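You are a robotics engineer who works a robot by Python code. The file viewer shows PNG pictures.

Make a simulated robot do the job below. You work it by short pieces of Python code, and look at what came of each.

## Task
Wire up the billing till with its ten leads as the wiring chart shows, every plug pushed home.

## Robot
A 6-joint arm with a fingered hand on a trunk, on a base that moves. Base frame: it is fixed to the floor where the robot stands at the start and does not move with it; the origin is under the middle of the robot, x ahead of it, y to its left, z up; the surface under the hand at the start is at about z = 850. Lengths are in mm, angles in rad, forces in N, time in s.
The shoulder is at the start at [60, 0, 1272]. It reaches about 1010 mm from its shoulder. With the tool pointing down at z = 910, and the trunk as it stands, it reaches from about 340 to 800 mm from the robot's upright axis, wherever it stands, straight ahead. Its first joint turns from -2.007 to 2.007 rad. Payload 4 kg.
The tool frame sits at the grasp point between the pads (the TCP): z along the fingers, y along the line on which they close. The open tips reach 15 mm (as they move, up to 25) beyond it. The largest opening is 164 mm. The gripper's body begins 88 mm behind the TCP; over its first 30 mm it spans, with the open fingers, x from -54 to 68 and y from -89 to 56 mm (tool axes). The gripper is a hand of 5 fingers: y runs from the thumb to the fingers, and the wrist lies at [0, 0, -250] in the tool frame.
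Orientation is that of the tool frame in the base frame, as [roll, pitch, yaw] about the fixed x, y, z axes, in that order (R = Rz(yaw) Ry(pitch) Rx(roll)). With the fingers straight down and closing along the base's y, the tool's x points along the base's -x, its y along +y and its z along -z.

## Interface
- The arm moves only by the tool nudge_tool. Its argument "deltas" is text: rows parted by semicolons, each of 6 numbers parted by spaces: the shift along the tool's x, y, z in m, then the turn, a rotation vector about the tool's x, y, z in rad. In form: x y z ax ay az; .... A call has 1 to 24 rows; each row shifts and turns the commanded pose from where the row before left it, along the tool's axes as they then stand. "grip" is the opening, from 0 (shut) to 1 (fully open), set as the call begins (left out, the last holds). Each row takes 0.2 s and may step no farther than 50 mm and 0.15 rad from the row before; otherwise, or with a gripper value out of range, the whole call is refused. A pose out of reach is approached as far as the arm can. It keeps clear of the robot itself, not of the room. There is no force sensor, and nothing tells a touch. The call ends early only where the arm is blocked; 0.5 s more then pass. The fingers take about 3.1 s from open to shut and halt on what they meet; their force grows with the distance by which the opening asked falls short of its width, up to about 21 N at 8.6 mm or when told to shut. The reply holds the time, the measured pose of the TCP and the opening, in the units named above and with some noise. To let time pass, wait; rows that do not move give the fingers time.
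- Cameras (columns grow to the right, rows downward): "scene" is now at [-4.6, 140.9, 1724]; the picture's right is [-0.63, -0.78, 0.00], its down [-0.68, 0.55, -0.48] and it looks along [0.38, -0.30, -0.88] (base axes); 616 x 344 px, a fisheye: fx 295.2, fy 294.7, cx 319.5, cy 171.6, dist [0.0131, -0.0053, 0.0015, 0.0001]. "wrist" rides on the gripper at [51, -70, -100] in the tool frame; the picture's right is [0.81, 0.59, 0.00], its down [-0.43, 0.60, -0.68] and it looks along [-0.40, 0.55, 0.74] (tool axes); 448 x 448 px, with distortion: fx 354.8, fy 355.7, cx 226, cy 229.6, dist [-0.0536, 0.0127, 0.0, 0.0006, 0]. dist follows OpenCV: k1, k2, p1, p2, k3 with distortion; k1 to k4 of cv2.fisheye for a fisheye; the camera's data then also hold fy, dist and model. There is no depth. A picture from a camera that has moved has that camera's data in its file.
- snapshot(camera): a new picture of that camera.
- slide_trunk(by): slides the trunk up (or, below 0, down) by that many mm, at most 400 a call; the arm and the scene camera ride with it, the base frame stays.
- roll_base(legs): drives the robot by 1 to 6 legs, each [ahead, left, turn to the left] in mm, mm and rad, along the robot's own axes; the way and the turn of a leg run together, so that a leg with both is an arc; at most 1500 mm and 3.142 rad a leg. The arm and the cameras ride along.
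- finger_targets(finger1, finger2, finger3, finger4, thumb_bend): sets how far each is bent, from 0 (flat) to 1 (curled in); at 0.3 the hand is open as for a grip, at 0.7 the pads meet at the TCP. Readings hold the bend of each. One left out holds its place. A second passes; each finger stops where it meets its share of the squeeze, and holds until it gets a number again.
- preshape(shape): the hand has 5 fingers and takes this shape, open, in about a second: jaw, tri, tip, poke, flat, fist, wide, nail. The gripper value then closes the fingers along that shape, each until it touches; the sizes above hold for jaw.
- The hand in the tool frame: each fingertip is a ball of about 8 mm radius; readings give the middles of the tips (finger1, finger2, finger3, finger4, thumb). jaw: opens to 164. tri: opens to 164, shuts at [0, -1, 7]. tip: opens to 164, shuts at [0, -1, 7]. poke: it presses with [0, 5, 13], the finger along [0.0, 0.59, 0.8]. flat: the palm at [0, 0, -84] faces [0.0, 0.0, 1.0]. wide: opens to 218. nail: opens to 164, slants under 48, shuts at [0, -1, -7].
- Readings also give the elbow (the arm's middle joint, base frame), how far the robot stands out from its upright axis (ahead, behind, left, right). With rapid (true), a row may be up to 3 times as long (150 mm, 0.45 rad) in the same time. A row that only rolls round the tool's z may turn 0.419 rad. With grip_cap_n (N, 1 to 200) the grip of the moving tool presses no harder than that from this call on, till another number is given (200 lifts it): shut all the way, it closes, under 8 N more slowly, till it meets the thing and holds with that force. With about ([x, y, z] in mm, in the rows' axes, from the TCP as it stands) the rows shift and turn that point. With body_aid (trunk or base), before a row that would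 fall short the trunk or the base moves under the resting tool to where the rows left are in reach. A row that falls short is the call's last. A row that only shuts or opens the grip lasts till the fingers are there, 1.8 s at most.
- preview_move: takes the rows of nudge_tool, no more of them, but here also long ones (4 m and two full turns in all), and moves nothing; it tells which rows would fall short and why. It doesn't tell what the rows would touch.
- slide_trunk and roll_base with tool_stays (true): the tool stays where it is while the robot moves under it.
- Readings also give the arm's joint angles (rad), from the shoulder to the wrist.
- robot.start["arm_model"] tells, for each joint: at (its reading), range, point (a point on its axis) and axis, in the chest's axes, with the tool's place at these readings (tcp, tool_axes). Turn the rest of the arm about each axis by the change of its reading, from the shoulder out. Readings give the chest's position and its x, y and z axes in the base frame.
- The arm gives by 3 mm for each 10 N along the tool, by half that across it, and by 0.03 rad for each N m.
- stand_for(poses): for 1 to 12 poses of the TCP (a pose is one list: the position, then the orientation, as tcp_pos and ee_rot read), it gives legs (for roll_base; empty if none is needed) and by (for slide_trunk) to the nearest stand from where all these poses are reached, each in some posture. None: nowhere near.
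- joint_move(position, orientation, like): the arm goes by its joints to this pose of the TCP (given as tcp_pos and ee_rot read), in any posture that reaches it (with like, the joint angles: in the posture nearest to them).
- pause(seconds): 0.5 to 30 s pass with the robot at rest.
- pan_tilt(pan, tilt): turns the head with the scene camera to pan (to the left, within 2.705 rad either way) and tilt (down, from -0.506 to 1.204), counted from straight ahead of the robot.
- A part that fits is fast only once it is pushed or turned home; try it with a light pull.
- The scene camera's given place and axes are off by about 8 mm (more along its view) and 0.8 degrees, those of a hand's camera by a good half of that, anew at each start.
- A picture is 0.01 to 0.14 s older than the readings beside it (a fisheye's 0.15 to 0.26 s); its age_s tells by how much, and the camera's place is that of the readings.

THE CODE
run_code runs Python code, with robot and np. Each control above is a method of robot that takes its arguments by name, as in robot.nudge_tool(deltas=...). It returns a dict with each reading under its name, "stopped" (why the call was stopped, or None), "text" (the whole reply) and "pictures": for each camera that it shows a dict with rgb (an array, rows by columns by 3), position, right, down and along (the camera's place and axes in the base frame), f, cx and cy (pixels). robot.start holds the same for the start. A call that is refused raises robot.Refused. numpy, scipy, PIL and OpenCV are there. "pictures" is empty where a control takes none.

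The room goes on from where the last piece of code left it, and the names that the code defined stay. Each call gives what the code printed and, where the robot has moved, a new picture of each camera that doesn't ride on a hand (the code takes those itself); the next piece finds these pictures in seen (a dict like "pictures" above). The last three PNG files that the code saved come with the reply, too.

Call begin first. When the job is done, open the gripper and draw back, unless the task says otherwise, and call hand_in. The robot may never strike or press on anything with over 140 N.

Request:
begin()

```text
The code runs in /workdir/runs/start0.
time: 0.0
tcp_pos: [286.7, -384.2, 1267.6]
ee_rot: [3.141, -0.002, -3.14]
grip_width: 164.0
shape: jaw
bend: [0.3, 0.3, 0.3, 0.3, 0.3]
fingertips: [[85.2, -27.4, 7.3], [52.6, 73.0, 6.9], [-52.7, 73.8, 7.2], [-84.7, -27.8, 7.1], [0.1, -90.4, 7.7]]
joint angles: [1.038, 0.038, 0.0, 1.888, 0.0, 1.215, -2.609]
elbow: [84.8, -44.0, 1623.1]
trunk travel left (down, up): [-800.0, 190.0]
robot x, y, heading: [-1.1, -2.9, 0.001]
stands out: [383.0, 308.0, 308.0, 483.0]
chest position: [0.4, 0.2, 1271.6]
chest axes: [[1.0, 0.0, -0.0003], [0.0, 1.0, 0.0003], [0.0003, -0.0003, 1.0]]
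head pan, tilt: [-0.677, 1.068]
at 0 s; pictures: scene
```

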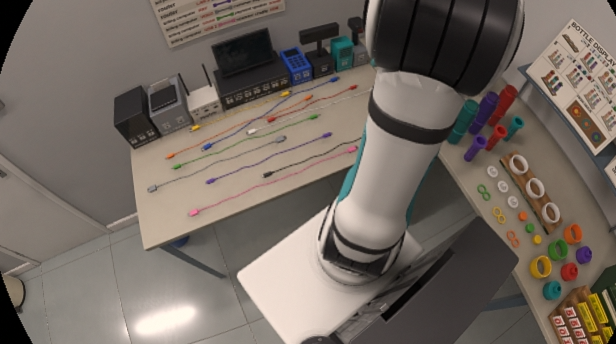

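```python
import pprint
s=robot.start
for k,v in s.items():
    if k=='pictures':
        for c,p in v.items():
            print(c,{kk:(vv if kk!='rgb' else vv.shape) for kk,vv in p.items()})
    else: print(k, v)
print([m for m in dir(robot) if not m.startswith('_')])
import os; print(os.getcwd(), os.listdir('.'))
```

```text
stopped None
text time: 0.0
tcp_pos: [286.7, -384.2, 1267.6]
ee_rot: [3.141, -0.002, -3.14]
grip_width: 164.0
shape: jaw
bend: [0.3, 0.3, 0.3, 0.3, 0.3]
fingertips: [[85.2, -27.4, 7.3], [52.6, 73.0, 6.9], [-52.7, 73.8, 7.2], [-84.7, -27.8, 7.1], [0.1, -90.4, 7.7]]
joint angles: [1.038, 0.038, 0.0, 1.888, 0.0, 1.215, -2.609]
elbow: [84.8, -44.0, 1623.1]
trunk travel left (down, up): [-800.0, 190.0]
robot x, y, heading: [-1.1, -2.9, 0.001]
stands out: [383.0, 308.0, 308.0, 483.0]
chest position: [0.4, 0.2, 1271.6]
chest axes: [[1.0, 0.0, -0.0003], [0.0, 1.0, 0.0003], [0.0003, -0.0003, 1.0]]
head pan, tilt: [-0.677, 1.068]
time 0.0
tcp_pos [286.7, -384.2, 1267.6]
ee_rot [3.141, -0.002, -3.14]
grip_width 164.0
shape jaw
bend [0.3, 0.3, 0.3, 0.3, 0.3]
fingertips [[85.2, -27.4, 7.3], [52.6, 73.0, 6.9], [-52.7, 73.8, 7.2], [-84.7, -27.8, 7.1], [0.1, -90.4, 7.7]]
joint angles [1.038, 0.038, 0.0, 1.888, 0.0, 1.215, -2.609]
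elbow [84.8, -44.0, 1623.1]
trunk travel left (down, up) [-800.0, 190.0]
robot x, y, heading [-1.1, -2.9, 0.001]
stands out [383.0, 308.0, 308.0, 483.0]
chest position [0.4, 0.2, 1271.6]
chest axes [[1.0, 0.0, -0.0003], [0.0, 1.0, 0.0003], [0.0003, -0.0003, 1.0]]
head pan, tilt [-0.677, 1.068]
scene {'position': array([  -4.6,  140.9, 1724. ]), 'right': array([-0.6267, -0.7792,  0.    ]), 'down': array([-0.6827,  0.5491, -0.4821]), 'along': array([ 0.3757, -0.3022, -0.8761]), 'f': 295.2, 'cx': 319.5, 'cy': 171.6, 'fy': 294.7, 'dist': array([ 0.0131, -0.0053,  0.0015,  0.0001]), 'model': 'fisheye', 'age_s': 0.169, 'rgb': (344, 616, 3)}
wrist {'position': array([ 236.9, -453.7, 1367.6]), 'right': array([-8.087e-01,  5.882e-01, -8.000e-04]), 'down': array([0.4328, 0.596 , 0.6764]), 'along': array([ 0.3984,  0.5466, -0.7365]), 'f': 354.8, 'cx': 226.0, 'cy': 229.6, 'fy': 355.7, 'dist': array([-0.0536,  0.0127,  0.    ,  0.0006,  0.    ]), 'model': 'radial', 'age_s': 0.033, 'rgb': (448, 448, 3)}
arm_model {'at': [1.03777, 0.03875, 0.0, 1.88775, -0.00017, 1.2151, -2.60857], 'range': [[-1.95477, 1.95477], [-0.31416, 2.70526], [0.0, 0.0], [0.03491, 2.56563], [-2.86234, 2.86234], [-1.41372, 1.41372], [-3.00197, 3.00197]], 'point': [[59.7, 0.3, -99.7], [59.6, 0.3, 0.3], [61.7, -3.2, 106.1], [86.2, -44.9, 351.4], [154.8, -161.0, 342.9], [285.7, -383.0, 247.3], [285.7, -383.0, 177.3]], 'axis': [[0.0003, -0.0003, -1.0], [0.8613, 0.5081, 0.0001], [0.0, 0.0, 0.0], [0.8613, 0.5081, 0.0001], [0.4764, -0.8075, -0.3479], [0.8613, 0.5081, 0.0], [0.0002, -0.0004, -1.0]], 'slides': [False, False, False, False, False, False, False], 'tcp': [285.8, -383.1, -2.8], 'tool_axes': [[-1.0, 0.0001, -0.0002], [0.0001, 1.0, -0.0004], [0.0002, -0.0004, -1.0]]}
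['Refused', 'start']
/workdir/runs/start0 ['now.json', '.link', '.new', '.mark', '.shown', 'printed.txt', 'pics']
at 0 s; pictures: none, as the robot has not moved
```

```python
import cv2, time
from PIL import Image
from scipy.spatial.transform import Rotation as Rot
np.set_printoptions(precision=3,suppress=True)
def save(img,name,scale=1,crop=None):
    if isinstance(img,dict): img=img['rgb']
    if crop is not None:
        x0,y0,x1,y1=crop; img=img[y0:y1,x0:x1]
    if scale!=1: img=cv2.resize(img,None,fx=scale,fy=scale,interpolation=cv2.INTER_CUBIC)
    Image.fromarray(img).save(name)
def snap(c):
    r=robot.snapshot(camera=c); return r['pictures'][c], r
p,r=snap('wrist'); save(p,'w.png',2)
print(r['text'])
p,r=snap('scene'); save(p,'s.png',3)
print(os.listdir('pics'))
```

```text
taken
['001_scene.png', '000_scene.png', '000_wrist.json', '000_scene.json', '003_scene.json', '003_scene.png', '000_wrist.png', '002_wrist.png', '002_wrist.json', '001_scene.json']
at 0 s; pictures: w.png, s.png
```

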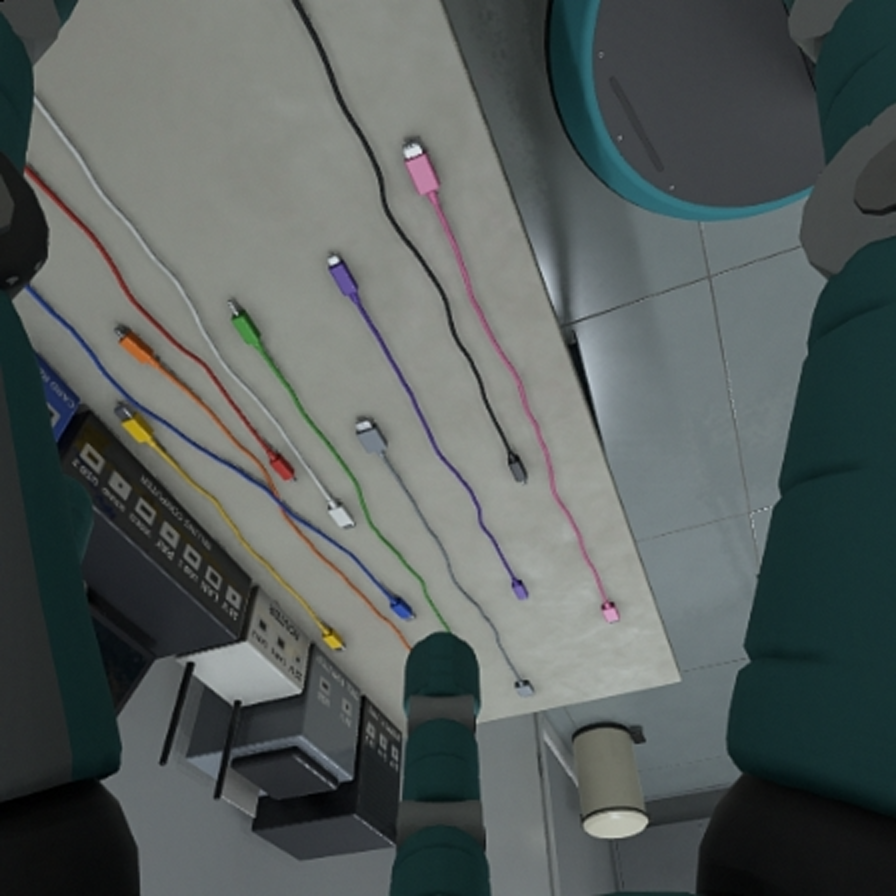

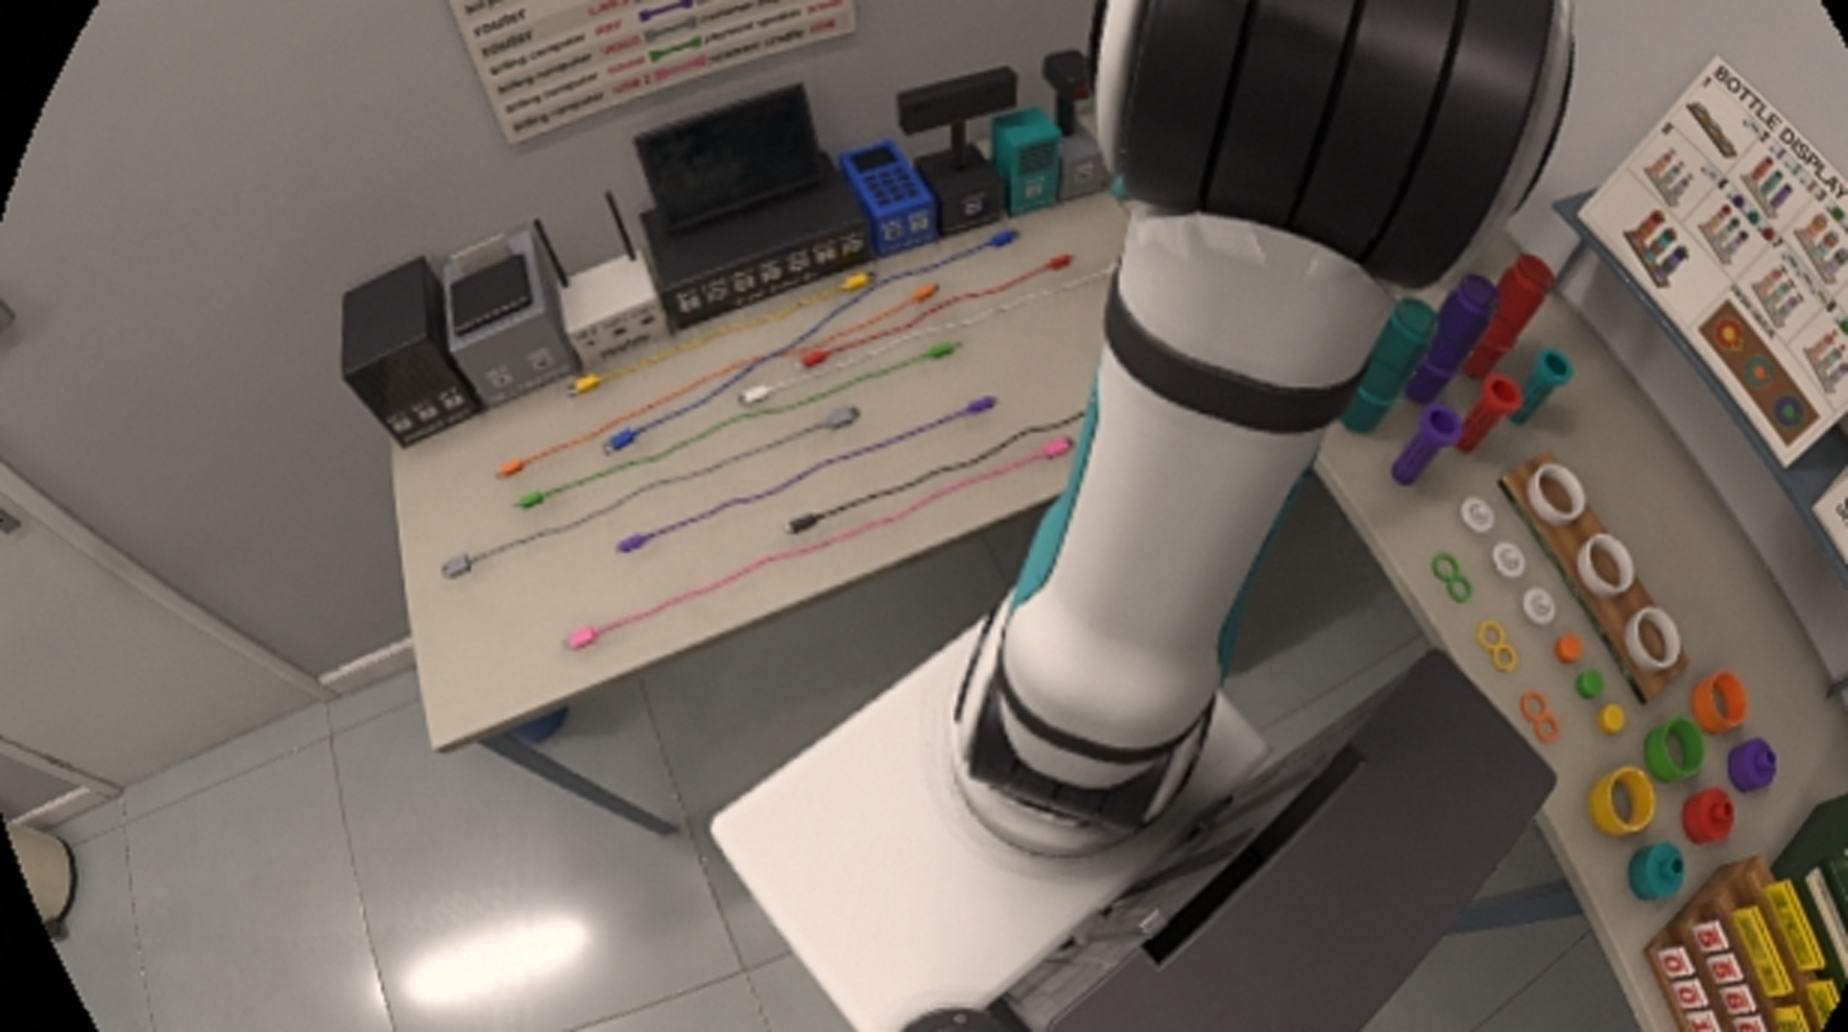

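```python
def K_of(p): return np.array([[p['f'],0,p['cx']],[0,p['fy'],p['cy']],[0,0,1.]])
def Rc(p): return np.array([p['right'],p['down'],p['along']]).T
def ray(p,uv):
    uv=np.array(uv,float).reshape(-1,1,2)
    if p['model']=='fisheye': n=cv2.fisheye.undistortPoints(uv,K_of(p),np.array(p['dist']))
    else: n=cv2.undistortPointsIter(uv,K_of(p),np.array(p['dist']),None,None,(3,50,1e-9))
    n=n.reshape(-1,2); d=np.c_[n,np.ones(len(n))]@Rc(p).T
    return d/np.linalg.norm(d,axis=1)[:,None]
def onz(p,uv,z):
    d=ray(p,uv); o=np.array(p['position']); t=(z-o[2])/d[:,2]
    return (o+d*t[:,None]).squeeze()
def proj(p,P):
    P=np.array(P,float).reshape(-1,3); c=(P-np.array(p['position']))@Rc(p)
    if p['model']=='fisheye': uv,_=cv2.fisheye.projectPoints(c.reshape(-1,1,3),np.zeros(3),np.zeros(3),K_of(p),np.array(p['dist']))
    else: uv,_=cv2.projectPoints(c.reshape(-1,1,3),np.zeros(3),np.zeros(3),K_of(p),np.array(p['dist']))
    return uv.reshape(-1,2).squeeze()
s0=p
for uv in [(438,750),(390,445),(1065,500),(1320,460)]:
    print(uv,onz(s0,np.array(uv)/3,850))
r=robot.pan_tilt(pan=0,tilt=0.3)
print(r['text'])
p,_=snap('scene'); save(p,'s.png',3)
```

```text
(438, 750) [500.432 480.417 850.   ]
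(390, 445) [946.195 380.305 850.   ]
(1065, 500) [ 309.016 -267.493  850.   ]
(1320, 460) [ 150.341 -557.607  850.   ]
time: 1.5
tcp_pos: [286.7, -384.2, 1267.6]
ee_rot: [3.141, -0.002, -3.14]
grip_width: 164.0
shape: jaw
bend: [0.3, 0.3, 0.3, 0.3, 0.3]
fingertips: [[85.2, -27.4, 7.3], [52.6, 73.0, 6.9], [-52.7, 73.8, 7.2], [-84.7, -27.8, 7.1], [0.1, -90.4, 7.7]]
joint angles: [1.038, 0.038, 0.0, 1.888, 0.0, 1.215, -2.609]
elbow: [84.8, -44.0, 1623.1]
trunk travel left (down, up): [-800.0, 190.0]
robot x, y, heading: [-1.1, -2.9, 0.001]
stands out: [383.0, 308.0, 308.0, 483.0]
chest position: [0.4, 0.2, 1271.6]
chest axes: [[1.0, 0.0, -0.0003], [0.0, 1.0, 0.0002], [0.0003, -0.0002, 1.0]]
head pan, tilt: [-0.002, 0.302]
at 2 s; pictures: scene, s.png
```

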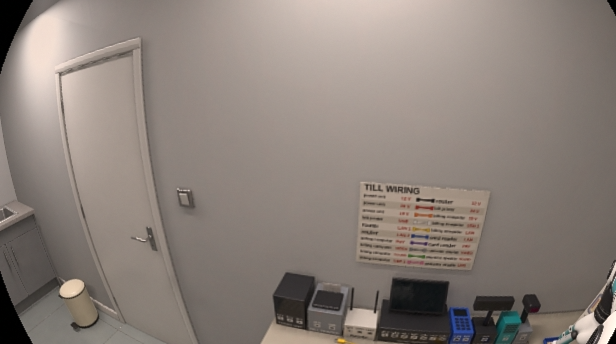

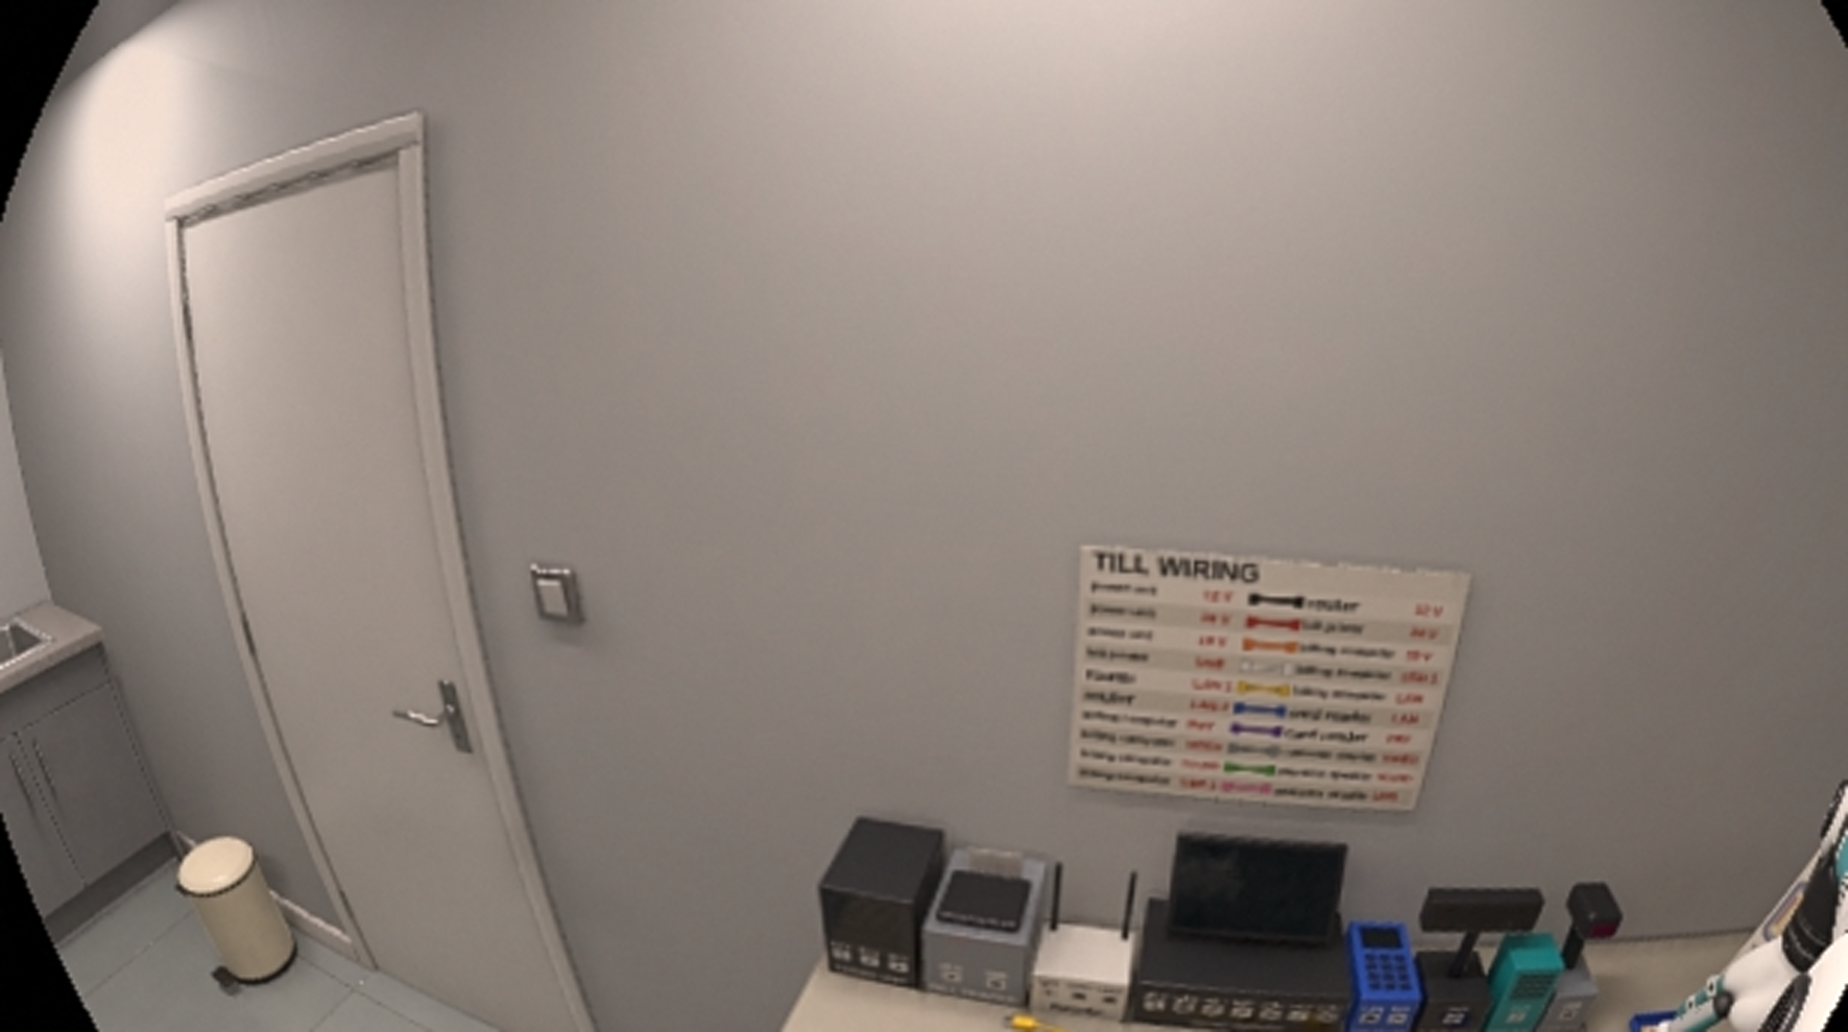

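```python
r=robot.pan_tilt(pan=-0.9,tilt=0.8)
for sh in ['tri','tip','nail']:
    r=robot.preshape(shape=sh)
    print(sh,r['bend'],r['fingertips'],r['grip_width'])
p,_=snap('scene'); save(p,'s.png',3)
p,_=snap('wrist'); save(p,'w.png',2)
print(r.keys())
```

```text
tri [0.11, 0.3, 0.3, 0.11, 0.22] [[107.9, -33.3, -7.4], [52.6, 73.0, 6.9], [-52.7, 73.8, 7.2], [-107.8, -34.9, -6.8], [0.1, -90.4, 7.7]] 164.0
tip [0.0, 0.3, 0.3, 0.0, 0.3] [[112.4, -37.3, -11.3], [52.6, 73.0, 6.9], [-52.7, 73.8, 7.2], [-113.5, -36.7, -11.6], [0.1, -90.4, 7.7]] 163.8
nail [0.0, 0.3, 0.3, 0.0, 0.3] [[112.4, -37.3, -11.3], [52.6, 73.0, 6.9], [-52.7, 73.8, 7.2], [-113.5, -36.7, -11.6], [0.1, -90.4, 7.7]] 163.8
dict_keys(['stopped', 'text', 'time', 'tcp_pos', 'ee_rot', 'grip_width', 'shape', 'bend', 'fingertips', 'joint angles', 'elbow', 'trunk travel left (down, up)', 'robot x, y, heading', 'stands out', 'chest position', 'chest axes', 'head pan, tilt', 'pictures'])
at 6 s; pictures: scene, s.png, w.png
```

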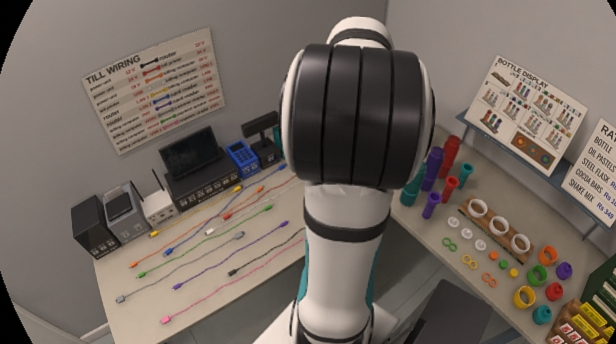

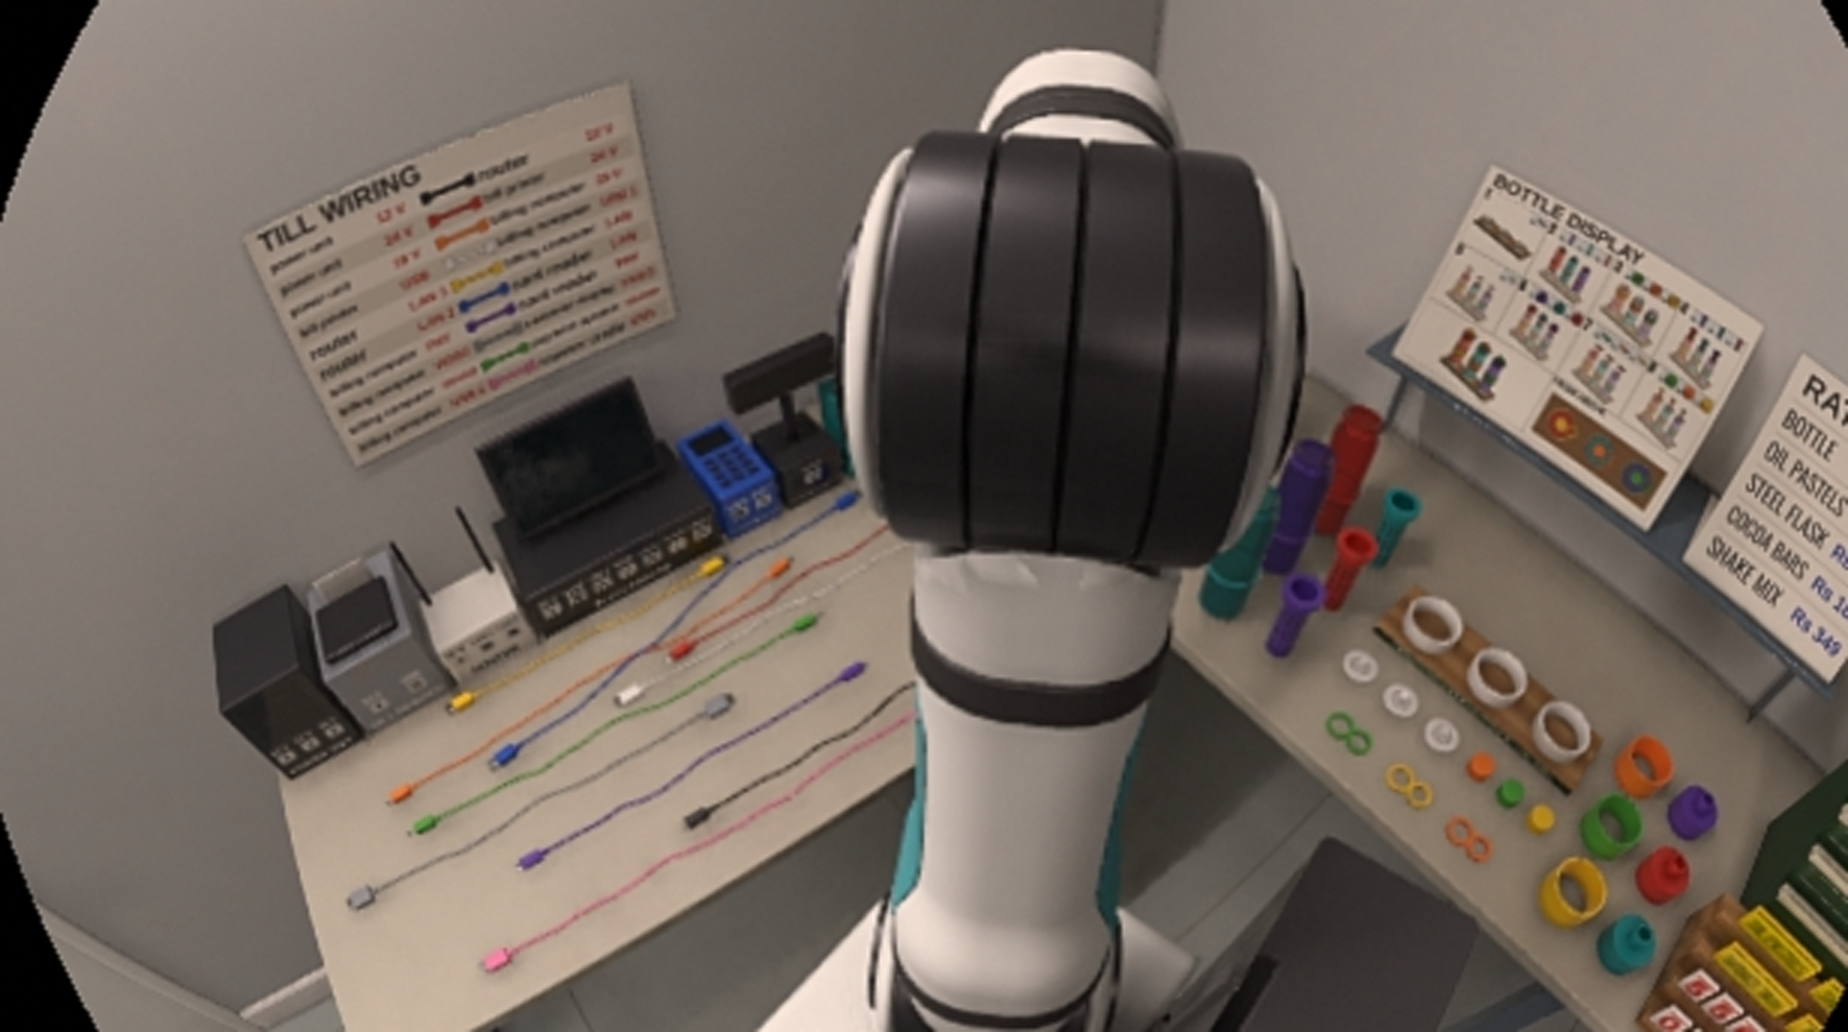

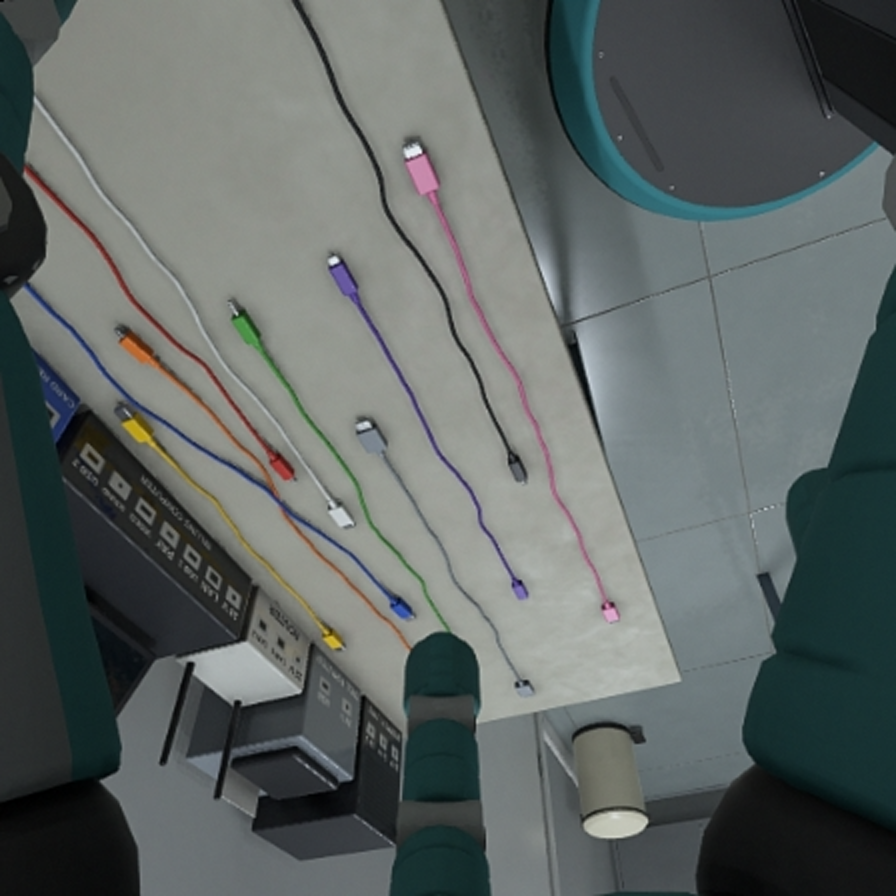

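```python
S={'r':r}
def pose(r=None):
    r=r or S['r']; return np.array(r['tcp_pos'],float), Rot.from_euler('xyz',r['ee_rot']).as_matrix()
def upd(r):
    S['r']=r
    if r.get('stopped'): print('STOPPED:',r['stopped'])
    return r
P0,R0=pose(robot.start); w0=robot.start['pictures']['wrist']
print(R0.T@(w0['position']-P0)); print(R0.T@Rc(w0))
CAM_R=R0.T@Rc(w0); CAM_P=R0.T@(w0['position']-P0)
def rows_to(P,R,P1,R1,step=45,astep=0.13,nmin=1):
    dv=Rot.from_matrix(R.T@R1).as_rotvec()
    n=max(nmin,int(np.ceil(np.linalg.norm(P1-P)/step)),int(np.ceil(np.linalg.norm(dv)/astep)))
    rows=[];Rk=R.copy()
    for i in range(n):
        d=Rk.T@((P1-P)/n)/1000
        rows.append(np.r_[d,dv/n]); Rk=Rk@Rot.from_rotvec(dv/n).as_matrix()
    return rows
def txt(rows): return '; '.join(' '.join('%.6f'%x for x in r) for r in rows)
# arm model
AM=robot.start['arm_model']
def fk(q):
    T=np.eye(4)
    for i in range(7):
        a=np.array(AM['axis'][i]); 
        if np.linalg.norm(a)<0.5: continue
        a=a/np.linalg.norm(a); pt=np.array(AM['point'][i])
        Ri=Rot.from_rotvec(a*(q[i]-AM['at'][i])).as_matrix()
        Ti=np.eye(4);Ti[:3,:3]=Ri;Ti[:3,3]=pt-Ri@pt
        T=T@Ti
    Tt=np.eye(4);Tt[:3,:3]=np.array(AM['tool_axes']).T;Tt[:3,3]=AM['tcp']
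    return T@Tt
print(fk(r['joint angles']))
print(fk([0,0,0,0,0,0,0]))
print(fk([0,0,0,np.pi/2,0,0,0]))
def look_R(d,up=np.array([0,0,1.])):
    d=np.array(d,float);d/=np.linalg.norm(d); rt=np.cross(d,up); rt/=np.linalg.norm(rt); dn=np.cross(d,rt)
    return np.array([rt,dn,d]).T
print(r['pictures'])
```

```text
[ 50.111 -69.361 -99.941]
[[ 0.808 -0.432 -0.401]
 [ 0.589  0.596  0.546]
 [ 0.003 -0.677  0.736]]
[[  -1.      -0.       0.001  285.715]
 [  -0.       1.      -0.001 -383.079]
 [  -0.001   -0.001   -1.      -2.564]
 [   0.       0.       0.       1.   ]]
[[  -0.      -1.      -0.      59.393]
 [   1.      -0.       0.       0.494]
 [  -0.      -0.       1.    1007.518]
 [   0.       0.       0.       1.   ]]
[[  0.     -0.      1.    752.858]
 [  1.      0.     -0.      0.271]
 [ -0.      1.      0.    392.275]
 [  0.      0.      0.      1.   ]]
{}
at 6 s; pictures: none, as the robot has not moved
```

```python
from scipy.optimize import least_squares
TH=-0.25
def Rz(a): return Rot.from_euler('z',a).as_matrix()
def Ry(a): return Rot.from_euler('y',a).as_matrix()
def Rx(a): return Rot.from_euler('x',a).as_matrix()
RT=Rz(TH)
def T2B(p): return np.array(p,float)@RT.T
def B2T(p): return np.array(p,float)@RT
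LO=np.array([x[0] for x in AM['range']]);HI=np.array([x[1] for x in AM['range']])
IDX=[0,1,3,4,5,6]
def chest(r=None):
    r=r or S['r']; return np.array(r['chest position']),np.array(r['chest axes']).T
def ik(P,R,q0=None,ch=None):
    cp,cR=ch or chest(); Pl=cR.T@(P-cp);Rl=cR.T@R
    q0=np.array(S['r']['joint angles'] if q0 is None else q0,float)
    def f(x):
        q=np.zeros(7);q[IDX]=x;T=fk(q)
        return np.r_[(T[:3,3]-Pl)/300,Rot.from_matrix(T[:3,:3].T@Rl).as_rotvec()]
    s=least_squares(f,np.clip(q0[IDX],LO[IDX]+1e-3,HI[IDX]-1e-3),bounds=(LO[IDX],HI[IDX]))
    q=np.zeros(7);q[IDX]=s.x
    return q,np.linalg.norm(s.fun)
def tri(obs):
    A=np.zeros((3,3));b=np.zeros(3)
    for p,uv in obs:
        d=ray(p,uv)[0];M=np.eye(3)-np.outer(d,d);A+=M;b+=M@np.array(p['position'])
    return np.linalg.solve(A,b)
ps=seen['scene']
def onu(p,uv,u):
    d=B2T(ray(p,uv)); o=B2T(p['position']); t=(u-o[0])/d[:,0]
    return (o+d*t[:,None]).squeeze()
for uv in [(245,230),(628,80),(675,318),(357,467)]:
    print(onu(ps,np.array(uv)/3,1020))
for uv in [(392,440),(405,445),(480,408),(580,372),(675,330),(875,258),(940,238),(1005,215),(1060,203),(1110,190)]:
    print(B2T(onz(s0,np.array(uv)/3,850)))
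for roll in [0,np.pi/2,np.pi,-np.pi/2]:
    Rcam=RT@look_R([1,0,-0.25])@Rz(roll); R=Rcam@CAM_R.T; P=T2B([520,120,1350])-R@CAM_P
    print(roll,B2T(P),RT.T@R[:,2],ik(P,R,[0,0.3,0,1.5,0,0,0]))
```

```text
[1020.     291.373 1444.467]
[1020.    -193.527 1443.057]
[1020.    -192.11  1090.874]
[1020.     294.841 1087.546]
[829.999 598.785 850.   ]
[810.461 578.062 850.   ]
[816.814 456.342 850.   ]
[806.474 305.741 850.   ]
[815.012 165.174 850.   ]
[ 818.109 -127.56   850.   ]
[ 816.891 -225.816  850.   ]
[ 823.636 -331.887  850.   ]
[ 816.16  -419.242  850.   ]
[ 814.723 -505.432  850.   ]
0 [ 648.685  119.313 1322.637] [ 0.878 -0.003  0.478] (array([-0.019,  0.317,  0.   ,  2.31 ,  0.245, -1.414,  2.379]), np.float64(0.1794393555757845))
1.5707963267948966 [ 647.387  115.335 1317.446] [ 0.713 -0.677 -0.181] (array([-0.33 ,  0.343,  0.   ,  1.921, -1.576,  1.277, -0.125]), np.float64(3.6559146699210104e-08))
3.141592653589793 [ 646.422  120.687 1313.586] [ 0.55   0.003 -0.835] (array([ 0.022,  0.085,  0.   ,  1.825, -0.197,  0.671, -0.284]), np.float64(1.9429043398345872e-13))
-1.5707963267948966 [ 647.72   124.665 1318.778] [ 0.715  0.677 -0.176] (array([ 0.395,  0.164,  0.   ,  2.169,  1.934,  0.974, -1.276]), np.float64(7.426317320209162e-15))
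at 6 s; pictures: none, as the robot has not moved
```

```python
def path_rows(P,R,way,step=45,astep=0.13):
    rows=[]
    for P1,R1 in way:
        rows+=rows_to(P,R,P1,R1,step,astep); P,R=P1,R1
    return rows
def run_rows(rows,**kw):
    r=None
    for i in range(0,len(rows),24):
        r=upd(robot.nudge_tool(deltas=txt(rows[i:i+24]),**kw))
        if r['stopped']: break
    return r
def goto(P1,R1,step=45,astep=0.13,**kw):
    P,R=pose(); r=run_rows(rows_to(P,R,np.array(P1,float),R1,step,astep),**kw)
    P,R=pose(); S['err']=(B2T(P-P1),Rot.from_matrix(R@R1.T).as_rotvec())
    return r
def jway(P1,R1,q0=None,n=None):
    qa=np.array(S['r']['joint angles']); qb,e=ik(P1,R1,q0)
    assert e<1e-3,('ik',qb,e)
    n=n or max(2,int(np.abs(qb-qa).max()/0.1)+1)
    cp,cR=chest(); way=[]
    for t in np.linspace(0,1,n+1)[1:-1]:
        T=fk(qa+(qb-qa)*t); way.append((cp+cR@T[:3,3],cR@T[:3,:3]))
    way.append((P1,R1)); return way
def jgoto(P1,R1,q0=None,zmin=950,**kw):
    way=jway(P1,R1,q0); lo=min(w[0][2] for w in way)
    assert lo>zmin,lo
    P,R=pose(); r=run_rows(path_rows(P,R,way,49,0.145),**kw)
    P,R=pose(); S['err']=(B2T(P-P1),Rot.from_matrix(R@R1.T).as_rotvec()); return r
upd(robot.finger_targets(finger1=0,finger2=0,finger3=0,finger4=0,thumb_bend=0))
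print(S['r']['fingertips'])
Rcam=RT@look_R([1,0,-0.15])@Rz(np.pi); R=Rcam@CAM_R.T; P=T2B([540,50,1340])-R@CAM_P
way=jway(P,R,[0,0.3,0,1.5,0,0,0])
print(np.array([B2T(w[0]) for w in way[::4]]))
r=jgoto(P,R,[0,0.3,0,1.5,0,0,0]); print(r['text'],S['err'])
p,_=snap('wrist'); save(p['rgb'][::-1,::-1].copy(),'w.png',3)
upd(robot.pan_tilt(pan=-0.25,tilt=0.8))
```

```text
[[117.9, -38.3, -15.7], [66.8, 92.3, -8.1], [-67.7, 91.9, -8.0], [-117.8, -38.2, -15.5], [-0.2, -118.1, -13.5]]
[[ 389.431 -293.875 1268.591]
 [ 458.769 -259.275 1269.99 ]
 [ 524.546 -209.313 1275.133]
 [ 583.086 -144.146 1283.901]
 [ 630.65   -64.895 1296.118]
 [ 663.707   26.341 1311.553]]
time: 12.5
tcp_pos: [660.4, -113.9, 1316.8]
ee_rot: [2.562, 0.376, 1.835]
grip_width: 127.8
shape: fingers
bend: [0.0, 0.0, 0.0, 0.0, 0.0]
fingertips: [[117.6, -37.3, -17.4], [68.7, 95.1, -11.2], [-69.2, 95.1, -10.5], [-118.1, -38.2, -17.3], [-0.2, -118.1, -13.5]]
joint angles: [0.169, 0.065, 0.0, 1.873, -0.096, 0.527, -0.482]
elbow: [123.1, -10.0, 1618.9]
joints allow a turn about the tool's z of: [3.491, -2.443]
trunk travel left (down, up): [-800.0, 190.0]
robot x, y, heading: [-1.1, -2.9, 0.001]
stands out: [754.0, 308.0, 308.0, 308.0]
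chest position: [1.9, 1.0, 1271.0]
chest axes: [[1.0, 0.0, -0.0009], [0.0, 1.0, -0.0006], [0.0009, 0.0006, 1.0]]
head pan, tilt: [-0.902, 0.799] (array([-1.283,  2.34 ,  0.917]), array([ 0.001, -0.001, -0.003]))
at 14 s; pictures: scene, w.png
```

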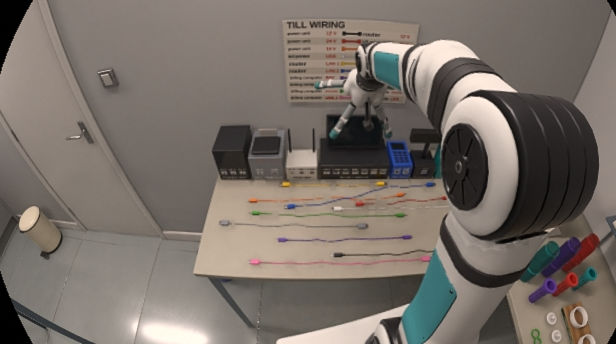

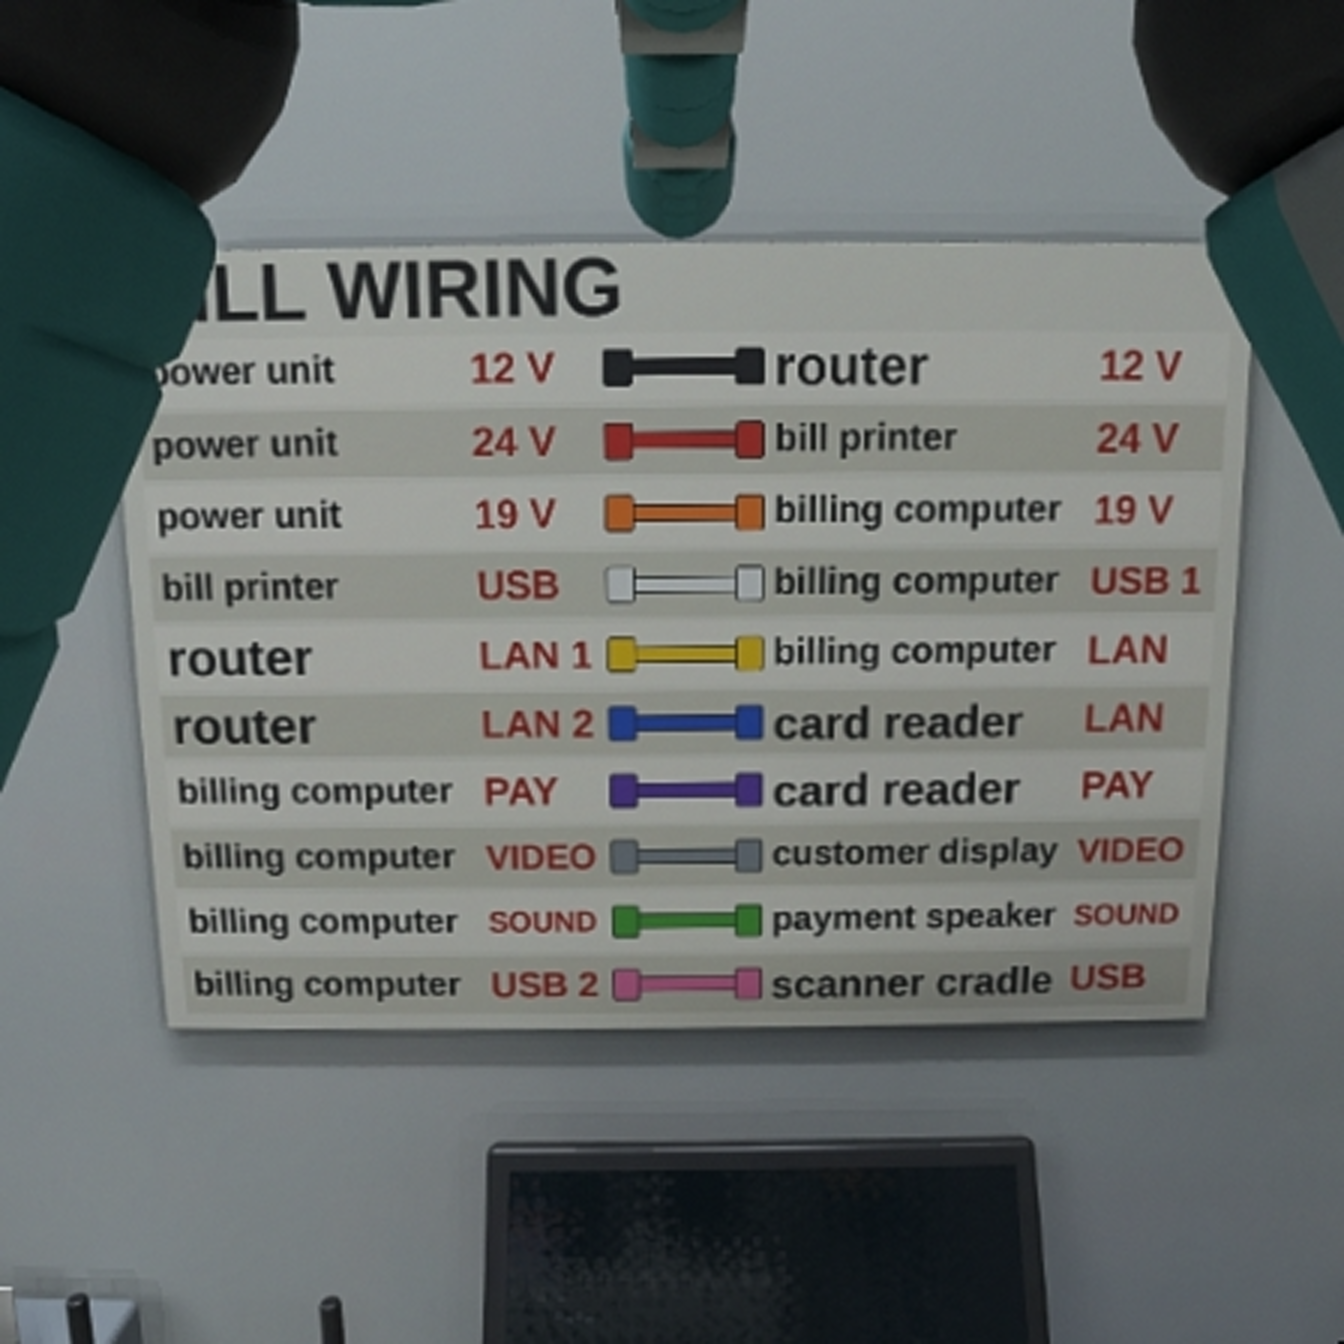

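```python
ims=[]
for b in [0.3,0.5,0.6,0.7,0.8,0.9,1.0]:
    r=upd(robot.finger_targets(finger1=b,finger4=b,finger2=0.3,finger3=0.3,thumb_bend=0.3))
    print(b,r['bend'],r['fingertips'])
    if b in (0.6,0.8,1.0): ims.append(snap('wrist')[0]['rgb'][::-1,::-1])
for b in [0.5,0.6,0.65,0.7]:
    r=upd(robot.finger_targets(finger2=b,finger3=b,thumb_bend=b))
    print(b,r['bend'],r['fingertips'],r['grip_width'])
    if b in (0.5,0.6,0.7): ims.append(snap('wrist')[0]['rgb'][::-1,::-1])
save(np.vstack([np.hstack(ims[:3]),np.hstack(ims[3:])]),'w.png',1)
p,_=snap('scene'); save(p,'s.png',6,(290,20,430,160))
```

```text
0.3 [0.2, 0.3, 0.3, 0.2, 0.1] [[96.2, -29.5, 1.7], [53.0, 73.2, 5.8], [-53.0, 72.6, 5.9], [-96.5, -30.8, 1.9], [-0.2, -92.1, 5.6]]
0.5 [0.39, 0.3, 0.3, 0.39, 0.31] [[68.5, -21.6, 11.8], [53.0, 73.2, 5.8], [-53.0, 72.6, 5.9], [-67.9, -21.7, 11.6], [0.6, -89.7, 6.8]]
0.6 [0.58, 0.3, 0.3, 0.58, 0.32] [[29.3, -10.2, 7.9], [53.0, 73.2, 5.8], [-53.0, 72.6, 5.9], [-28.6, -10.3, 8.1], [0.1, -91.2, 5.7]]
0.7 [0.67, 0.3, 0.3, 0.67, 0.3] [[11.3, -2.5, 8.3], [53.0, 73.2, 5.8], [-53.0, 72.6, 5.9], [-11.8, -2.9, 8.4], [0.8, -94.7, 6.4]]
0.8 [0.72, 0.3, 0.3, 0.72, 0.3] [[6.3, 0.7, 2.1], [53.0, 73.2, 5.8], [-53.0, 72.6, 5.9], [-6.2, 1.3, 3.4], [-0.1, -94.5, 6.3]]
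0.9 [0.72, 0.3, 0.3, 0.72, 0.3] [[5.3, 0.8, 2.1], [53.0, 73.2, 5.8], [-53.0, 72.6, 5.9], [-4.7, 1.7, 3.1], [-0.1, -95.2, 5.6]]
1.0 [0.72, 0.3, 0.3, 0.72, 0.3] [[5.3, 0.8, 2.1], [53.0, 73.2, 5.8], [-53.0, 72.6, 5.9], [-4.7, 1.7, 3.1], [-0.1, -95.2, 5.6]]
0.5 [0.72, 0.44, 0.44, 0.72, 0.49] [[5.3, 0.8, 2.1], [36.5, 49.6, 10.7], [-36.0, 49.0, 10.1], [-4.7, 1.7, 3.1], [0.3, -59.2, 9.2]] 45.0
0.6 [0.72, 0.58, 0.58, 0.72, 0.6] [[5.3, 0.8, 2.1], [19.4, 25.1, 7.0], [-18.7, 25.1, 6.3], [-4.7, 1.7, 3.1], [0.6, -28.3, 6.0]] 14.6
0.65 [0.72, 0.65, 0.65, 0.72, 0.65] [[5.3, 0.8, 2.1], [10.6, 14.5, 7.0], [-11.5, 14.9, 7.9], [-4.7, 1.7, 3.1], [0.0, -18.8, 7.3]] 5.6
0.7 [0.72, 0.66, 0.66, 0.72, 0.7] [[5.0, 0.0, 3.0], [8.2, 12.5, 8.9], [-8.3, 12.0, 9.1], [-5.0, -0.5, 3.3], [-0.4, -11.4, 7.3]] 0.0
at 26 s; pictures: scene, w.png, s.png
```

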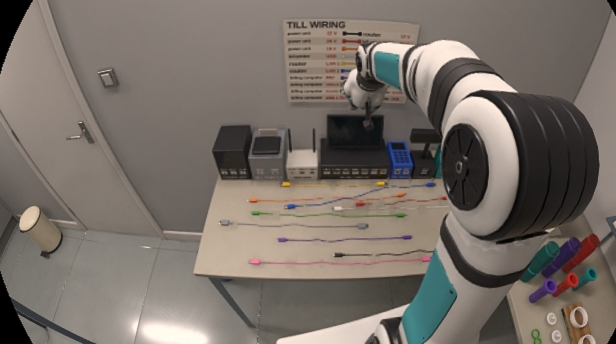

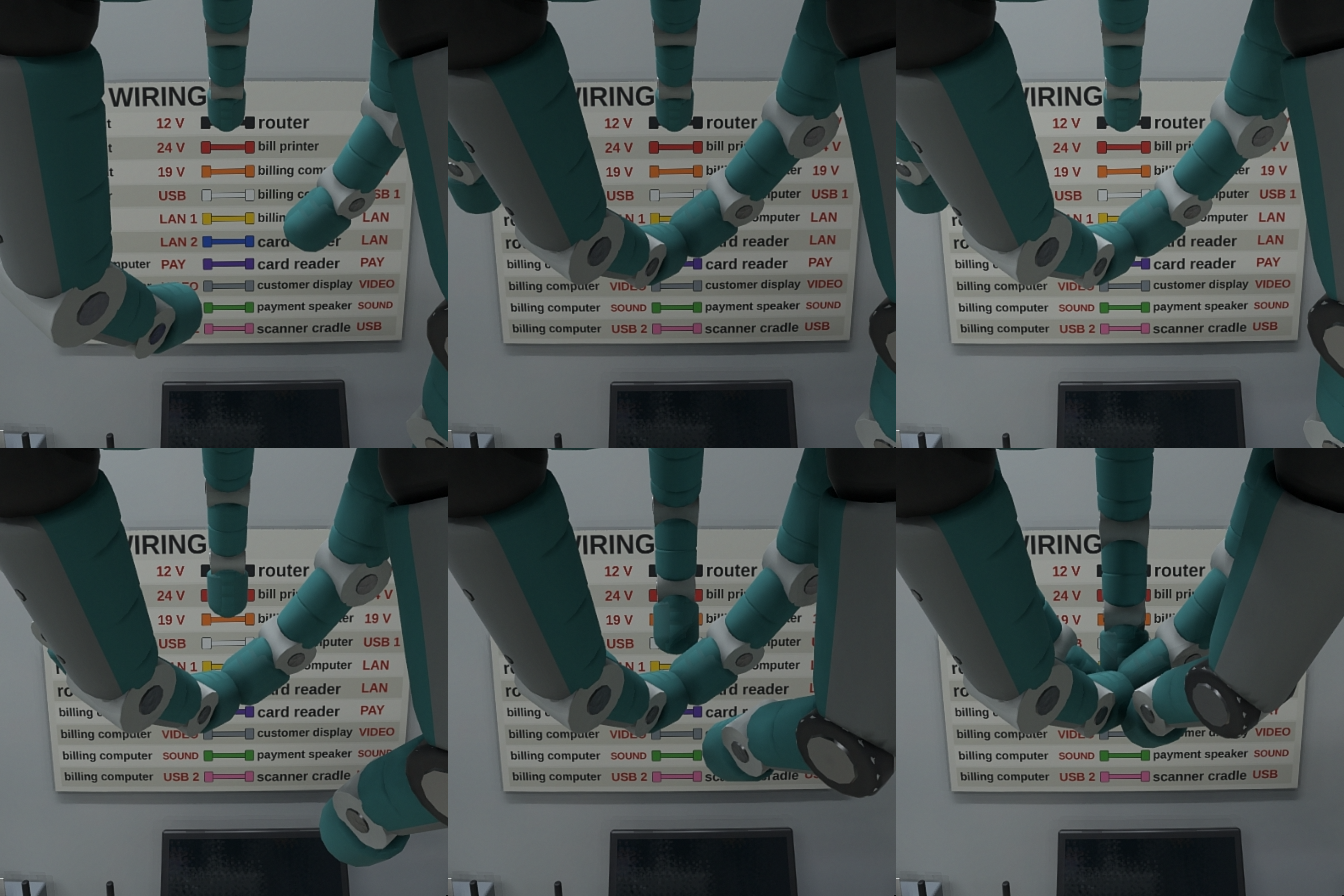

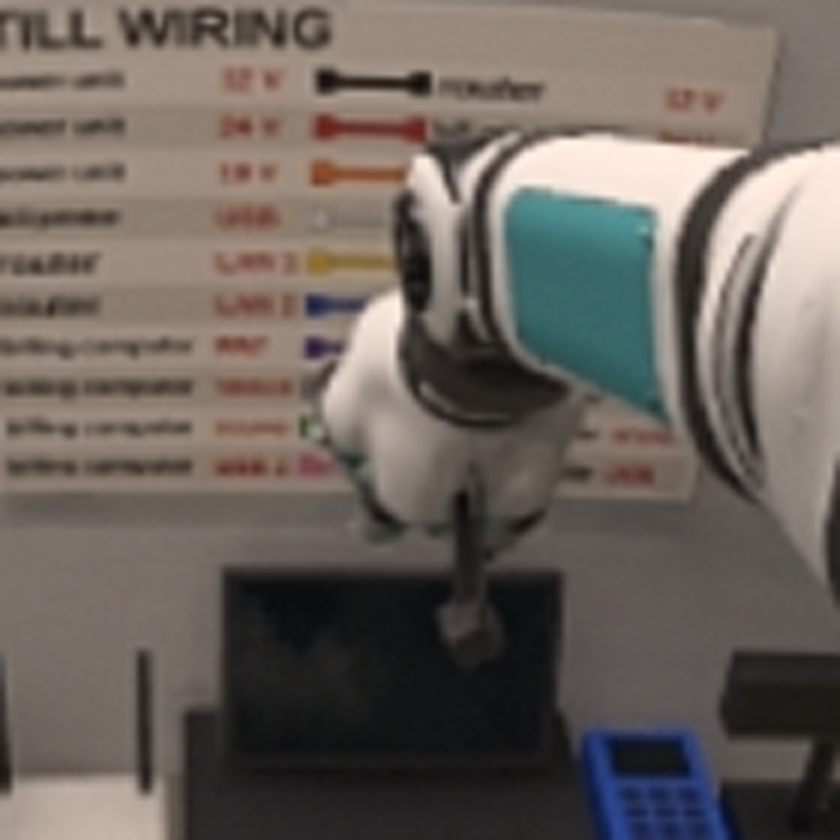

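```python
def fing(n=1,**kw):
    r=upd(robot.finger_targets(**kw))
    for i in range(n-1): r=upd(robot.pause(seconds=1))
    return r
def pf(r=None):
    r=r or S['r']; print(r['bend'],r['fingertips'],r['grip_width'])
ims=[]
pf(fing(3,finger1=0.3,finger2=0.3,finger3=0.3,finger4=0.3,thumb_bend=0.3))
for b in [0.7,0.75,0.8,0.85,0.9,1.0]:
    pf(fing(2,finger1=b))
    if b in (0.8,1.0): ims.append(snap('wrist')[0]['rgb'][::-1,::-1])
for b in [0.7,0.8,0.9,1.0]:
    pf(fing(2,finger4=b))
    if b in (0.8,1.0): ims.append(snap('wrist')[0]['rgb'][::-1,::-1])
for b in [0.6,0.65]:
    pf(fing(2,finger2=b,finger3=b,thumb_bend=b))
    ims.append(snap('wrist')[0]['rgb'][::-1,::-1])
save(np.vstack([np.hstack(ims[:3]),np.hstack(ims[3:])]),'w.png',1)
```

```text
[0.3, 0.3, 0.3, 0.3, 0.3] [[85.2, -27.9, 7.1], [53.8, 73.3, 7.0], [-52.9, 73.0, 7.0], [-86.1, -28.4, 7.0], [-0.1, -89.6, 6.4]] 90.3
[0.58, 0.3, 0.3, 0.3, 0.31] [[26.8, -7.9, 12.5], [53.8, 73.3, 7.0], [-52.9, 73.0, 7.0], [-86.1, -28.4, 7.0], [-0.1, -89.6, 6.4]] 70.8
[0.75, 0.3, 0.3, 0.3, 0.3] [[-0.8, -0.4, 0.3], [53.8, 73.3, 7.0], [-52.9, 73.0, 7.0], [-86.1, -28.4, 7.0], [0.0, -92.1, 7.8]] 77.6
[0.8, 0.3, 0.3, 0.3, 0.3] [[-7.9, 2.9, -9.1], [53.8, 73.3, 7.0], [-52.9, 73.0, 7.0], [-86.1, -28.4, 7.0], [0.0, -92.1, 7.8]] 81.8
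[0.85, 0.3, 0.3, 0.3, 0.3] [[-13.3, 3.9, -18.8], [53.8, 73.3, 7.0], [-52.9, 73.0, 7.0], [-86.1, -28.4, 7.0], [0.6, -93.4, 7.0]] 86.6
[0.9, 0.3, 0.3, 0.3, 0.3] [[-16.5, 5.1, -26.3], [53.8, 73.3, 7.0], [-52.9, 73.0, 7.0], [-86.1, -28.4, 7.0], [0.6, -93.4, 7.0]] 90.6
[1.0, 0.3, 0.3, 0.3, 0.3] [[-19.8, 6.9, -47.0], [53.8, 73.3, 7.0], [-52.9, 73.0, 7.0], [-86.1, -28.4, 7.0], [0.6, -93.4, 7.0]] 100.0
[1.0, 0.3, 0.3, 0.59, 0.3] [[-19.8, 6.9, -47.0], [53.8, 73.3, 7.0], [-52.9, 73.0, 7.0], [-25.0, -8.8, 12.4], [0.6, -94.8, 6.3]] 100.6
[1.0, 0.3, 0.3, 0.8, 0.3] [[-19.8, 6.9, -47.0], [53.8, 73.3, 7.0], [-52.9, 73.0, 7.0], [6.9, 2.2, -8.0], [0.6, -94.8, 6.3]] 100.6
[1.0, 0.3, 0.3, 0.87, 0.3] [[-19.6, 6.9, -49.6], [53.8, 73.3, 7.0], [-52.9, 73.0, 7.0], [14.0, 4.9, -22.4], [0.6, -94.8, 6.3]] 102.0
[1.0, 0.3, 0.3, 0.89, 0.3] [[-20.4, 6.6, -50.2], [53.8, 73.3, 7.0], [-52.9, 73.0, 7.0], [14.2, 4.8, -24.4], [0.6, -94.8, 6.3]] 102.9
[1.0, 0.6, 0.6, 0.89, 0.6] [[-20.4, 6.6, -50.2], [16.9, 22.2, 6.7], [-16.7, 23.2, 5.9], [14.2, 4.8, -24.4], [0.5, -29.1, 5.5]] 55.3
[1.0, 0.64, 0.65, 0.89, 0.66] [[-20.4, 6.6, -50.2], [10.7, 15.0, 6.9], [-10.8, 14.4, 6.1], [14.2, 4.8, -24.4], [0.2, -14.2, 3.6]] 46.9
at 54 s; pictures: scene, w.png
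```

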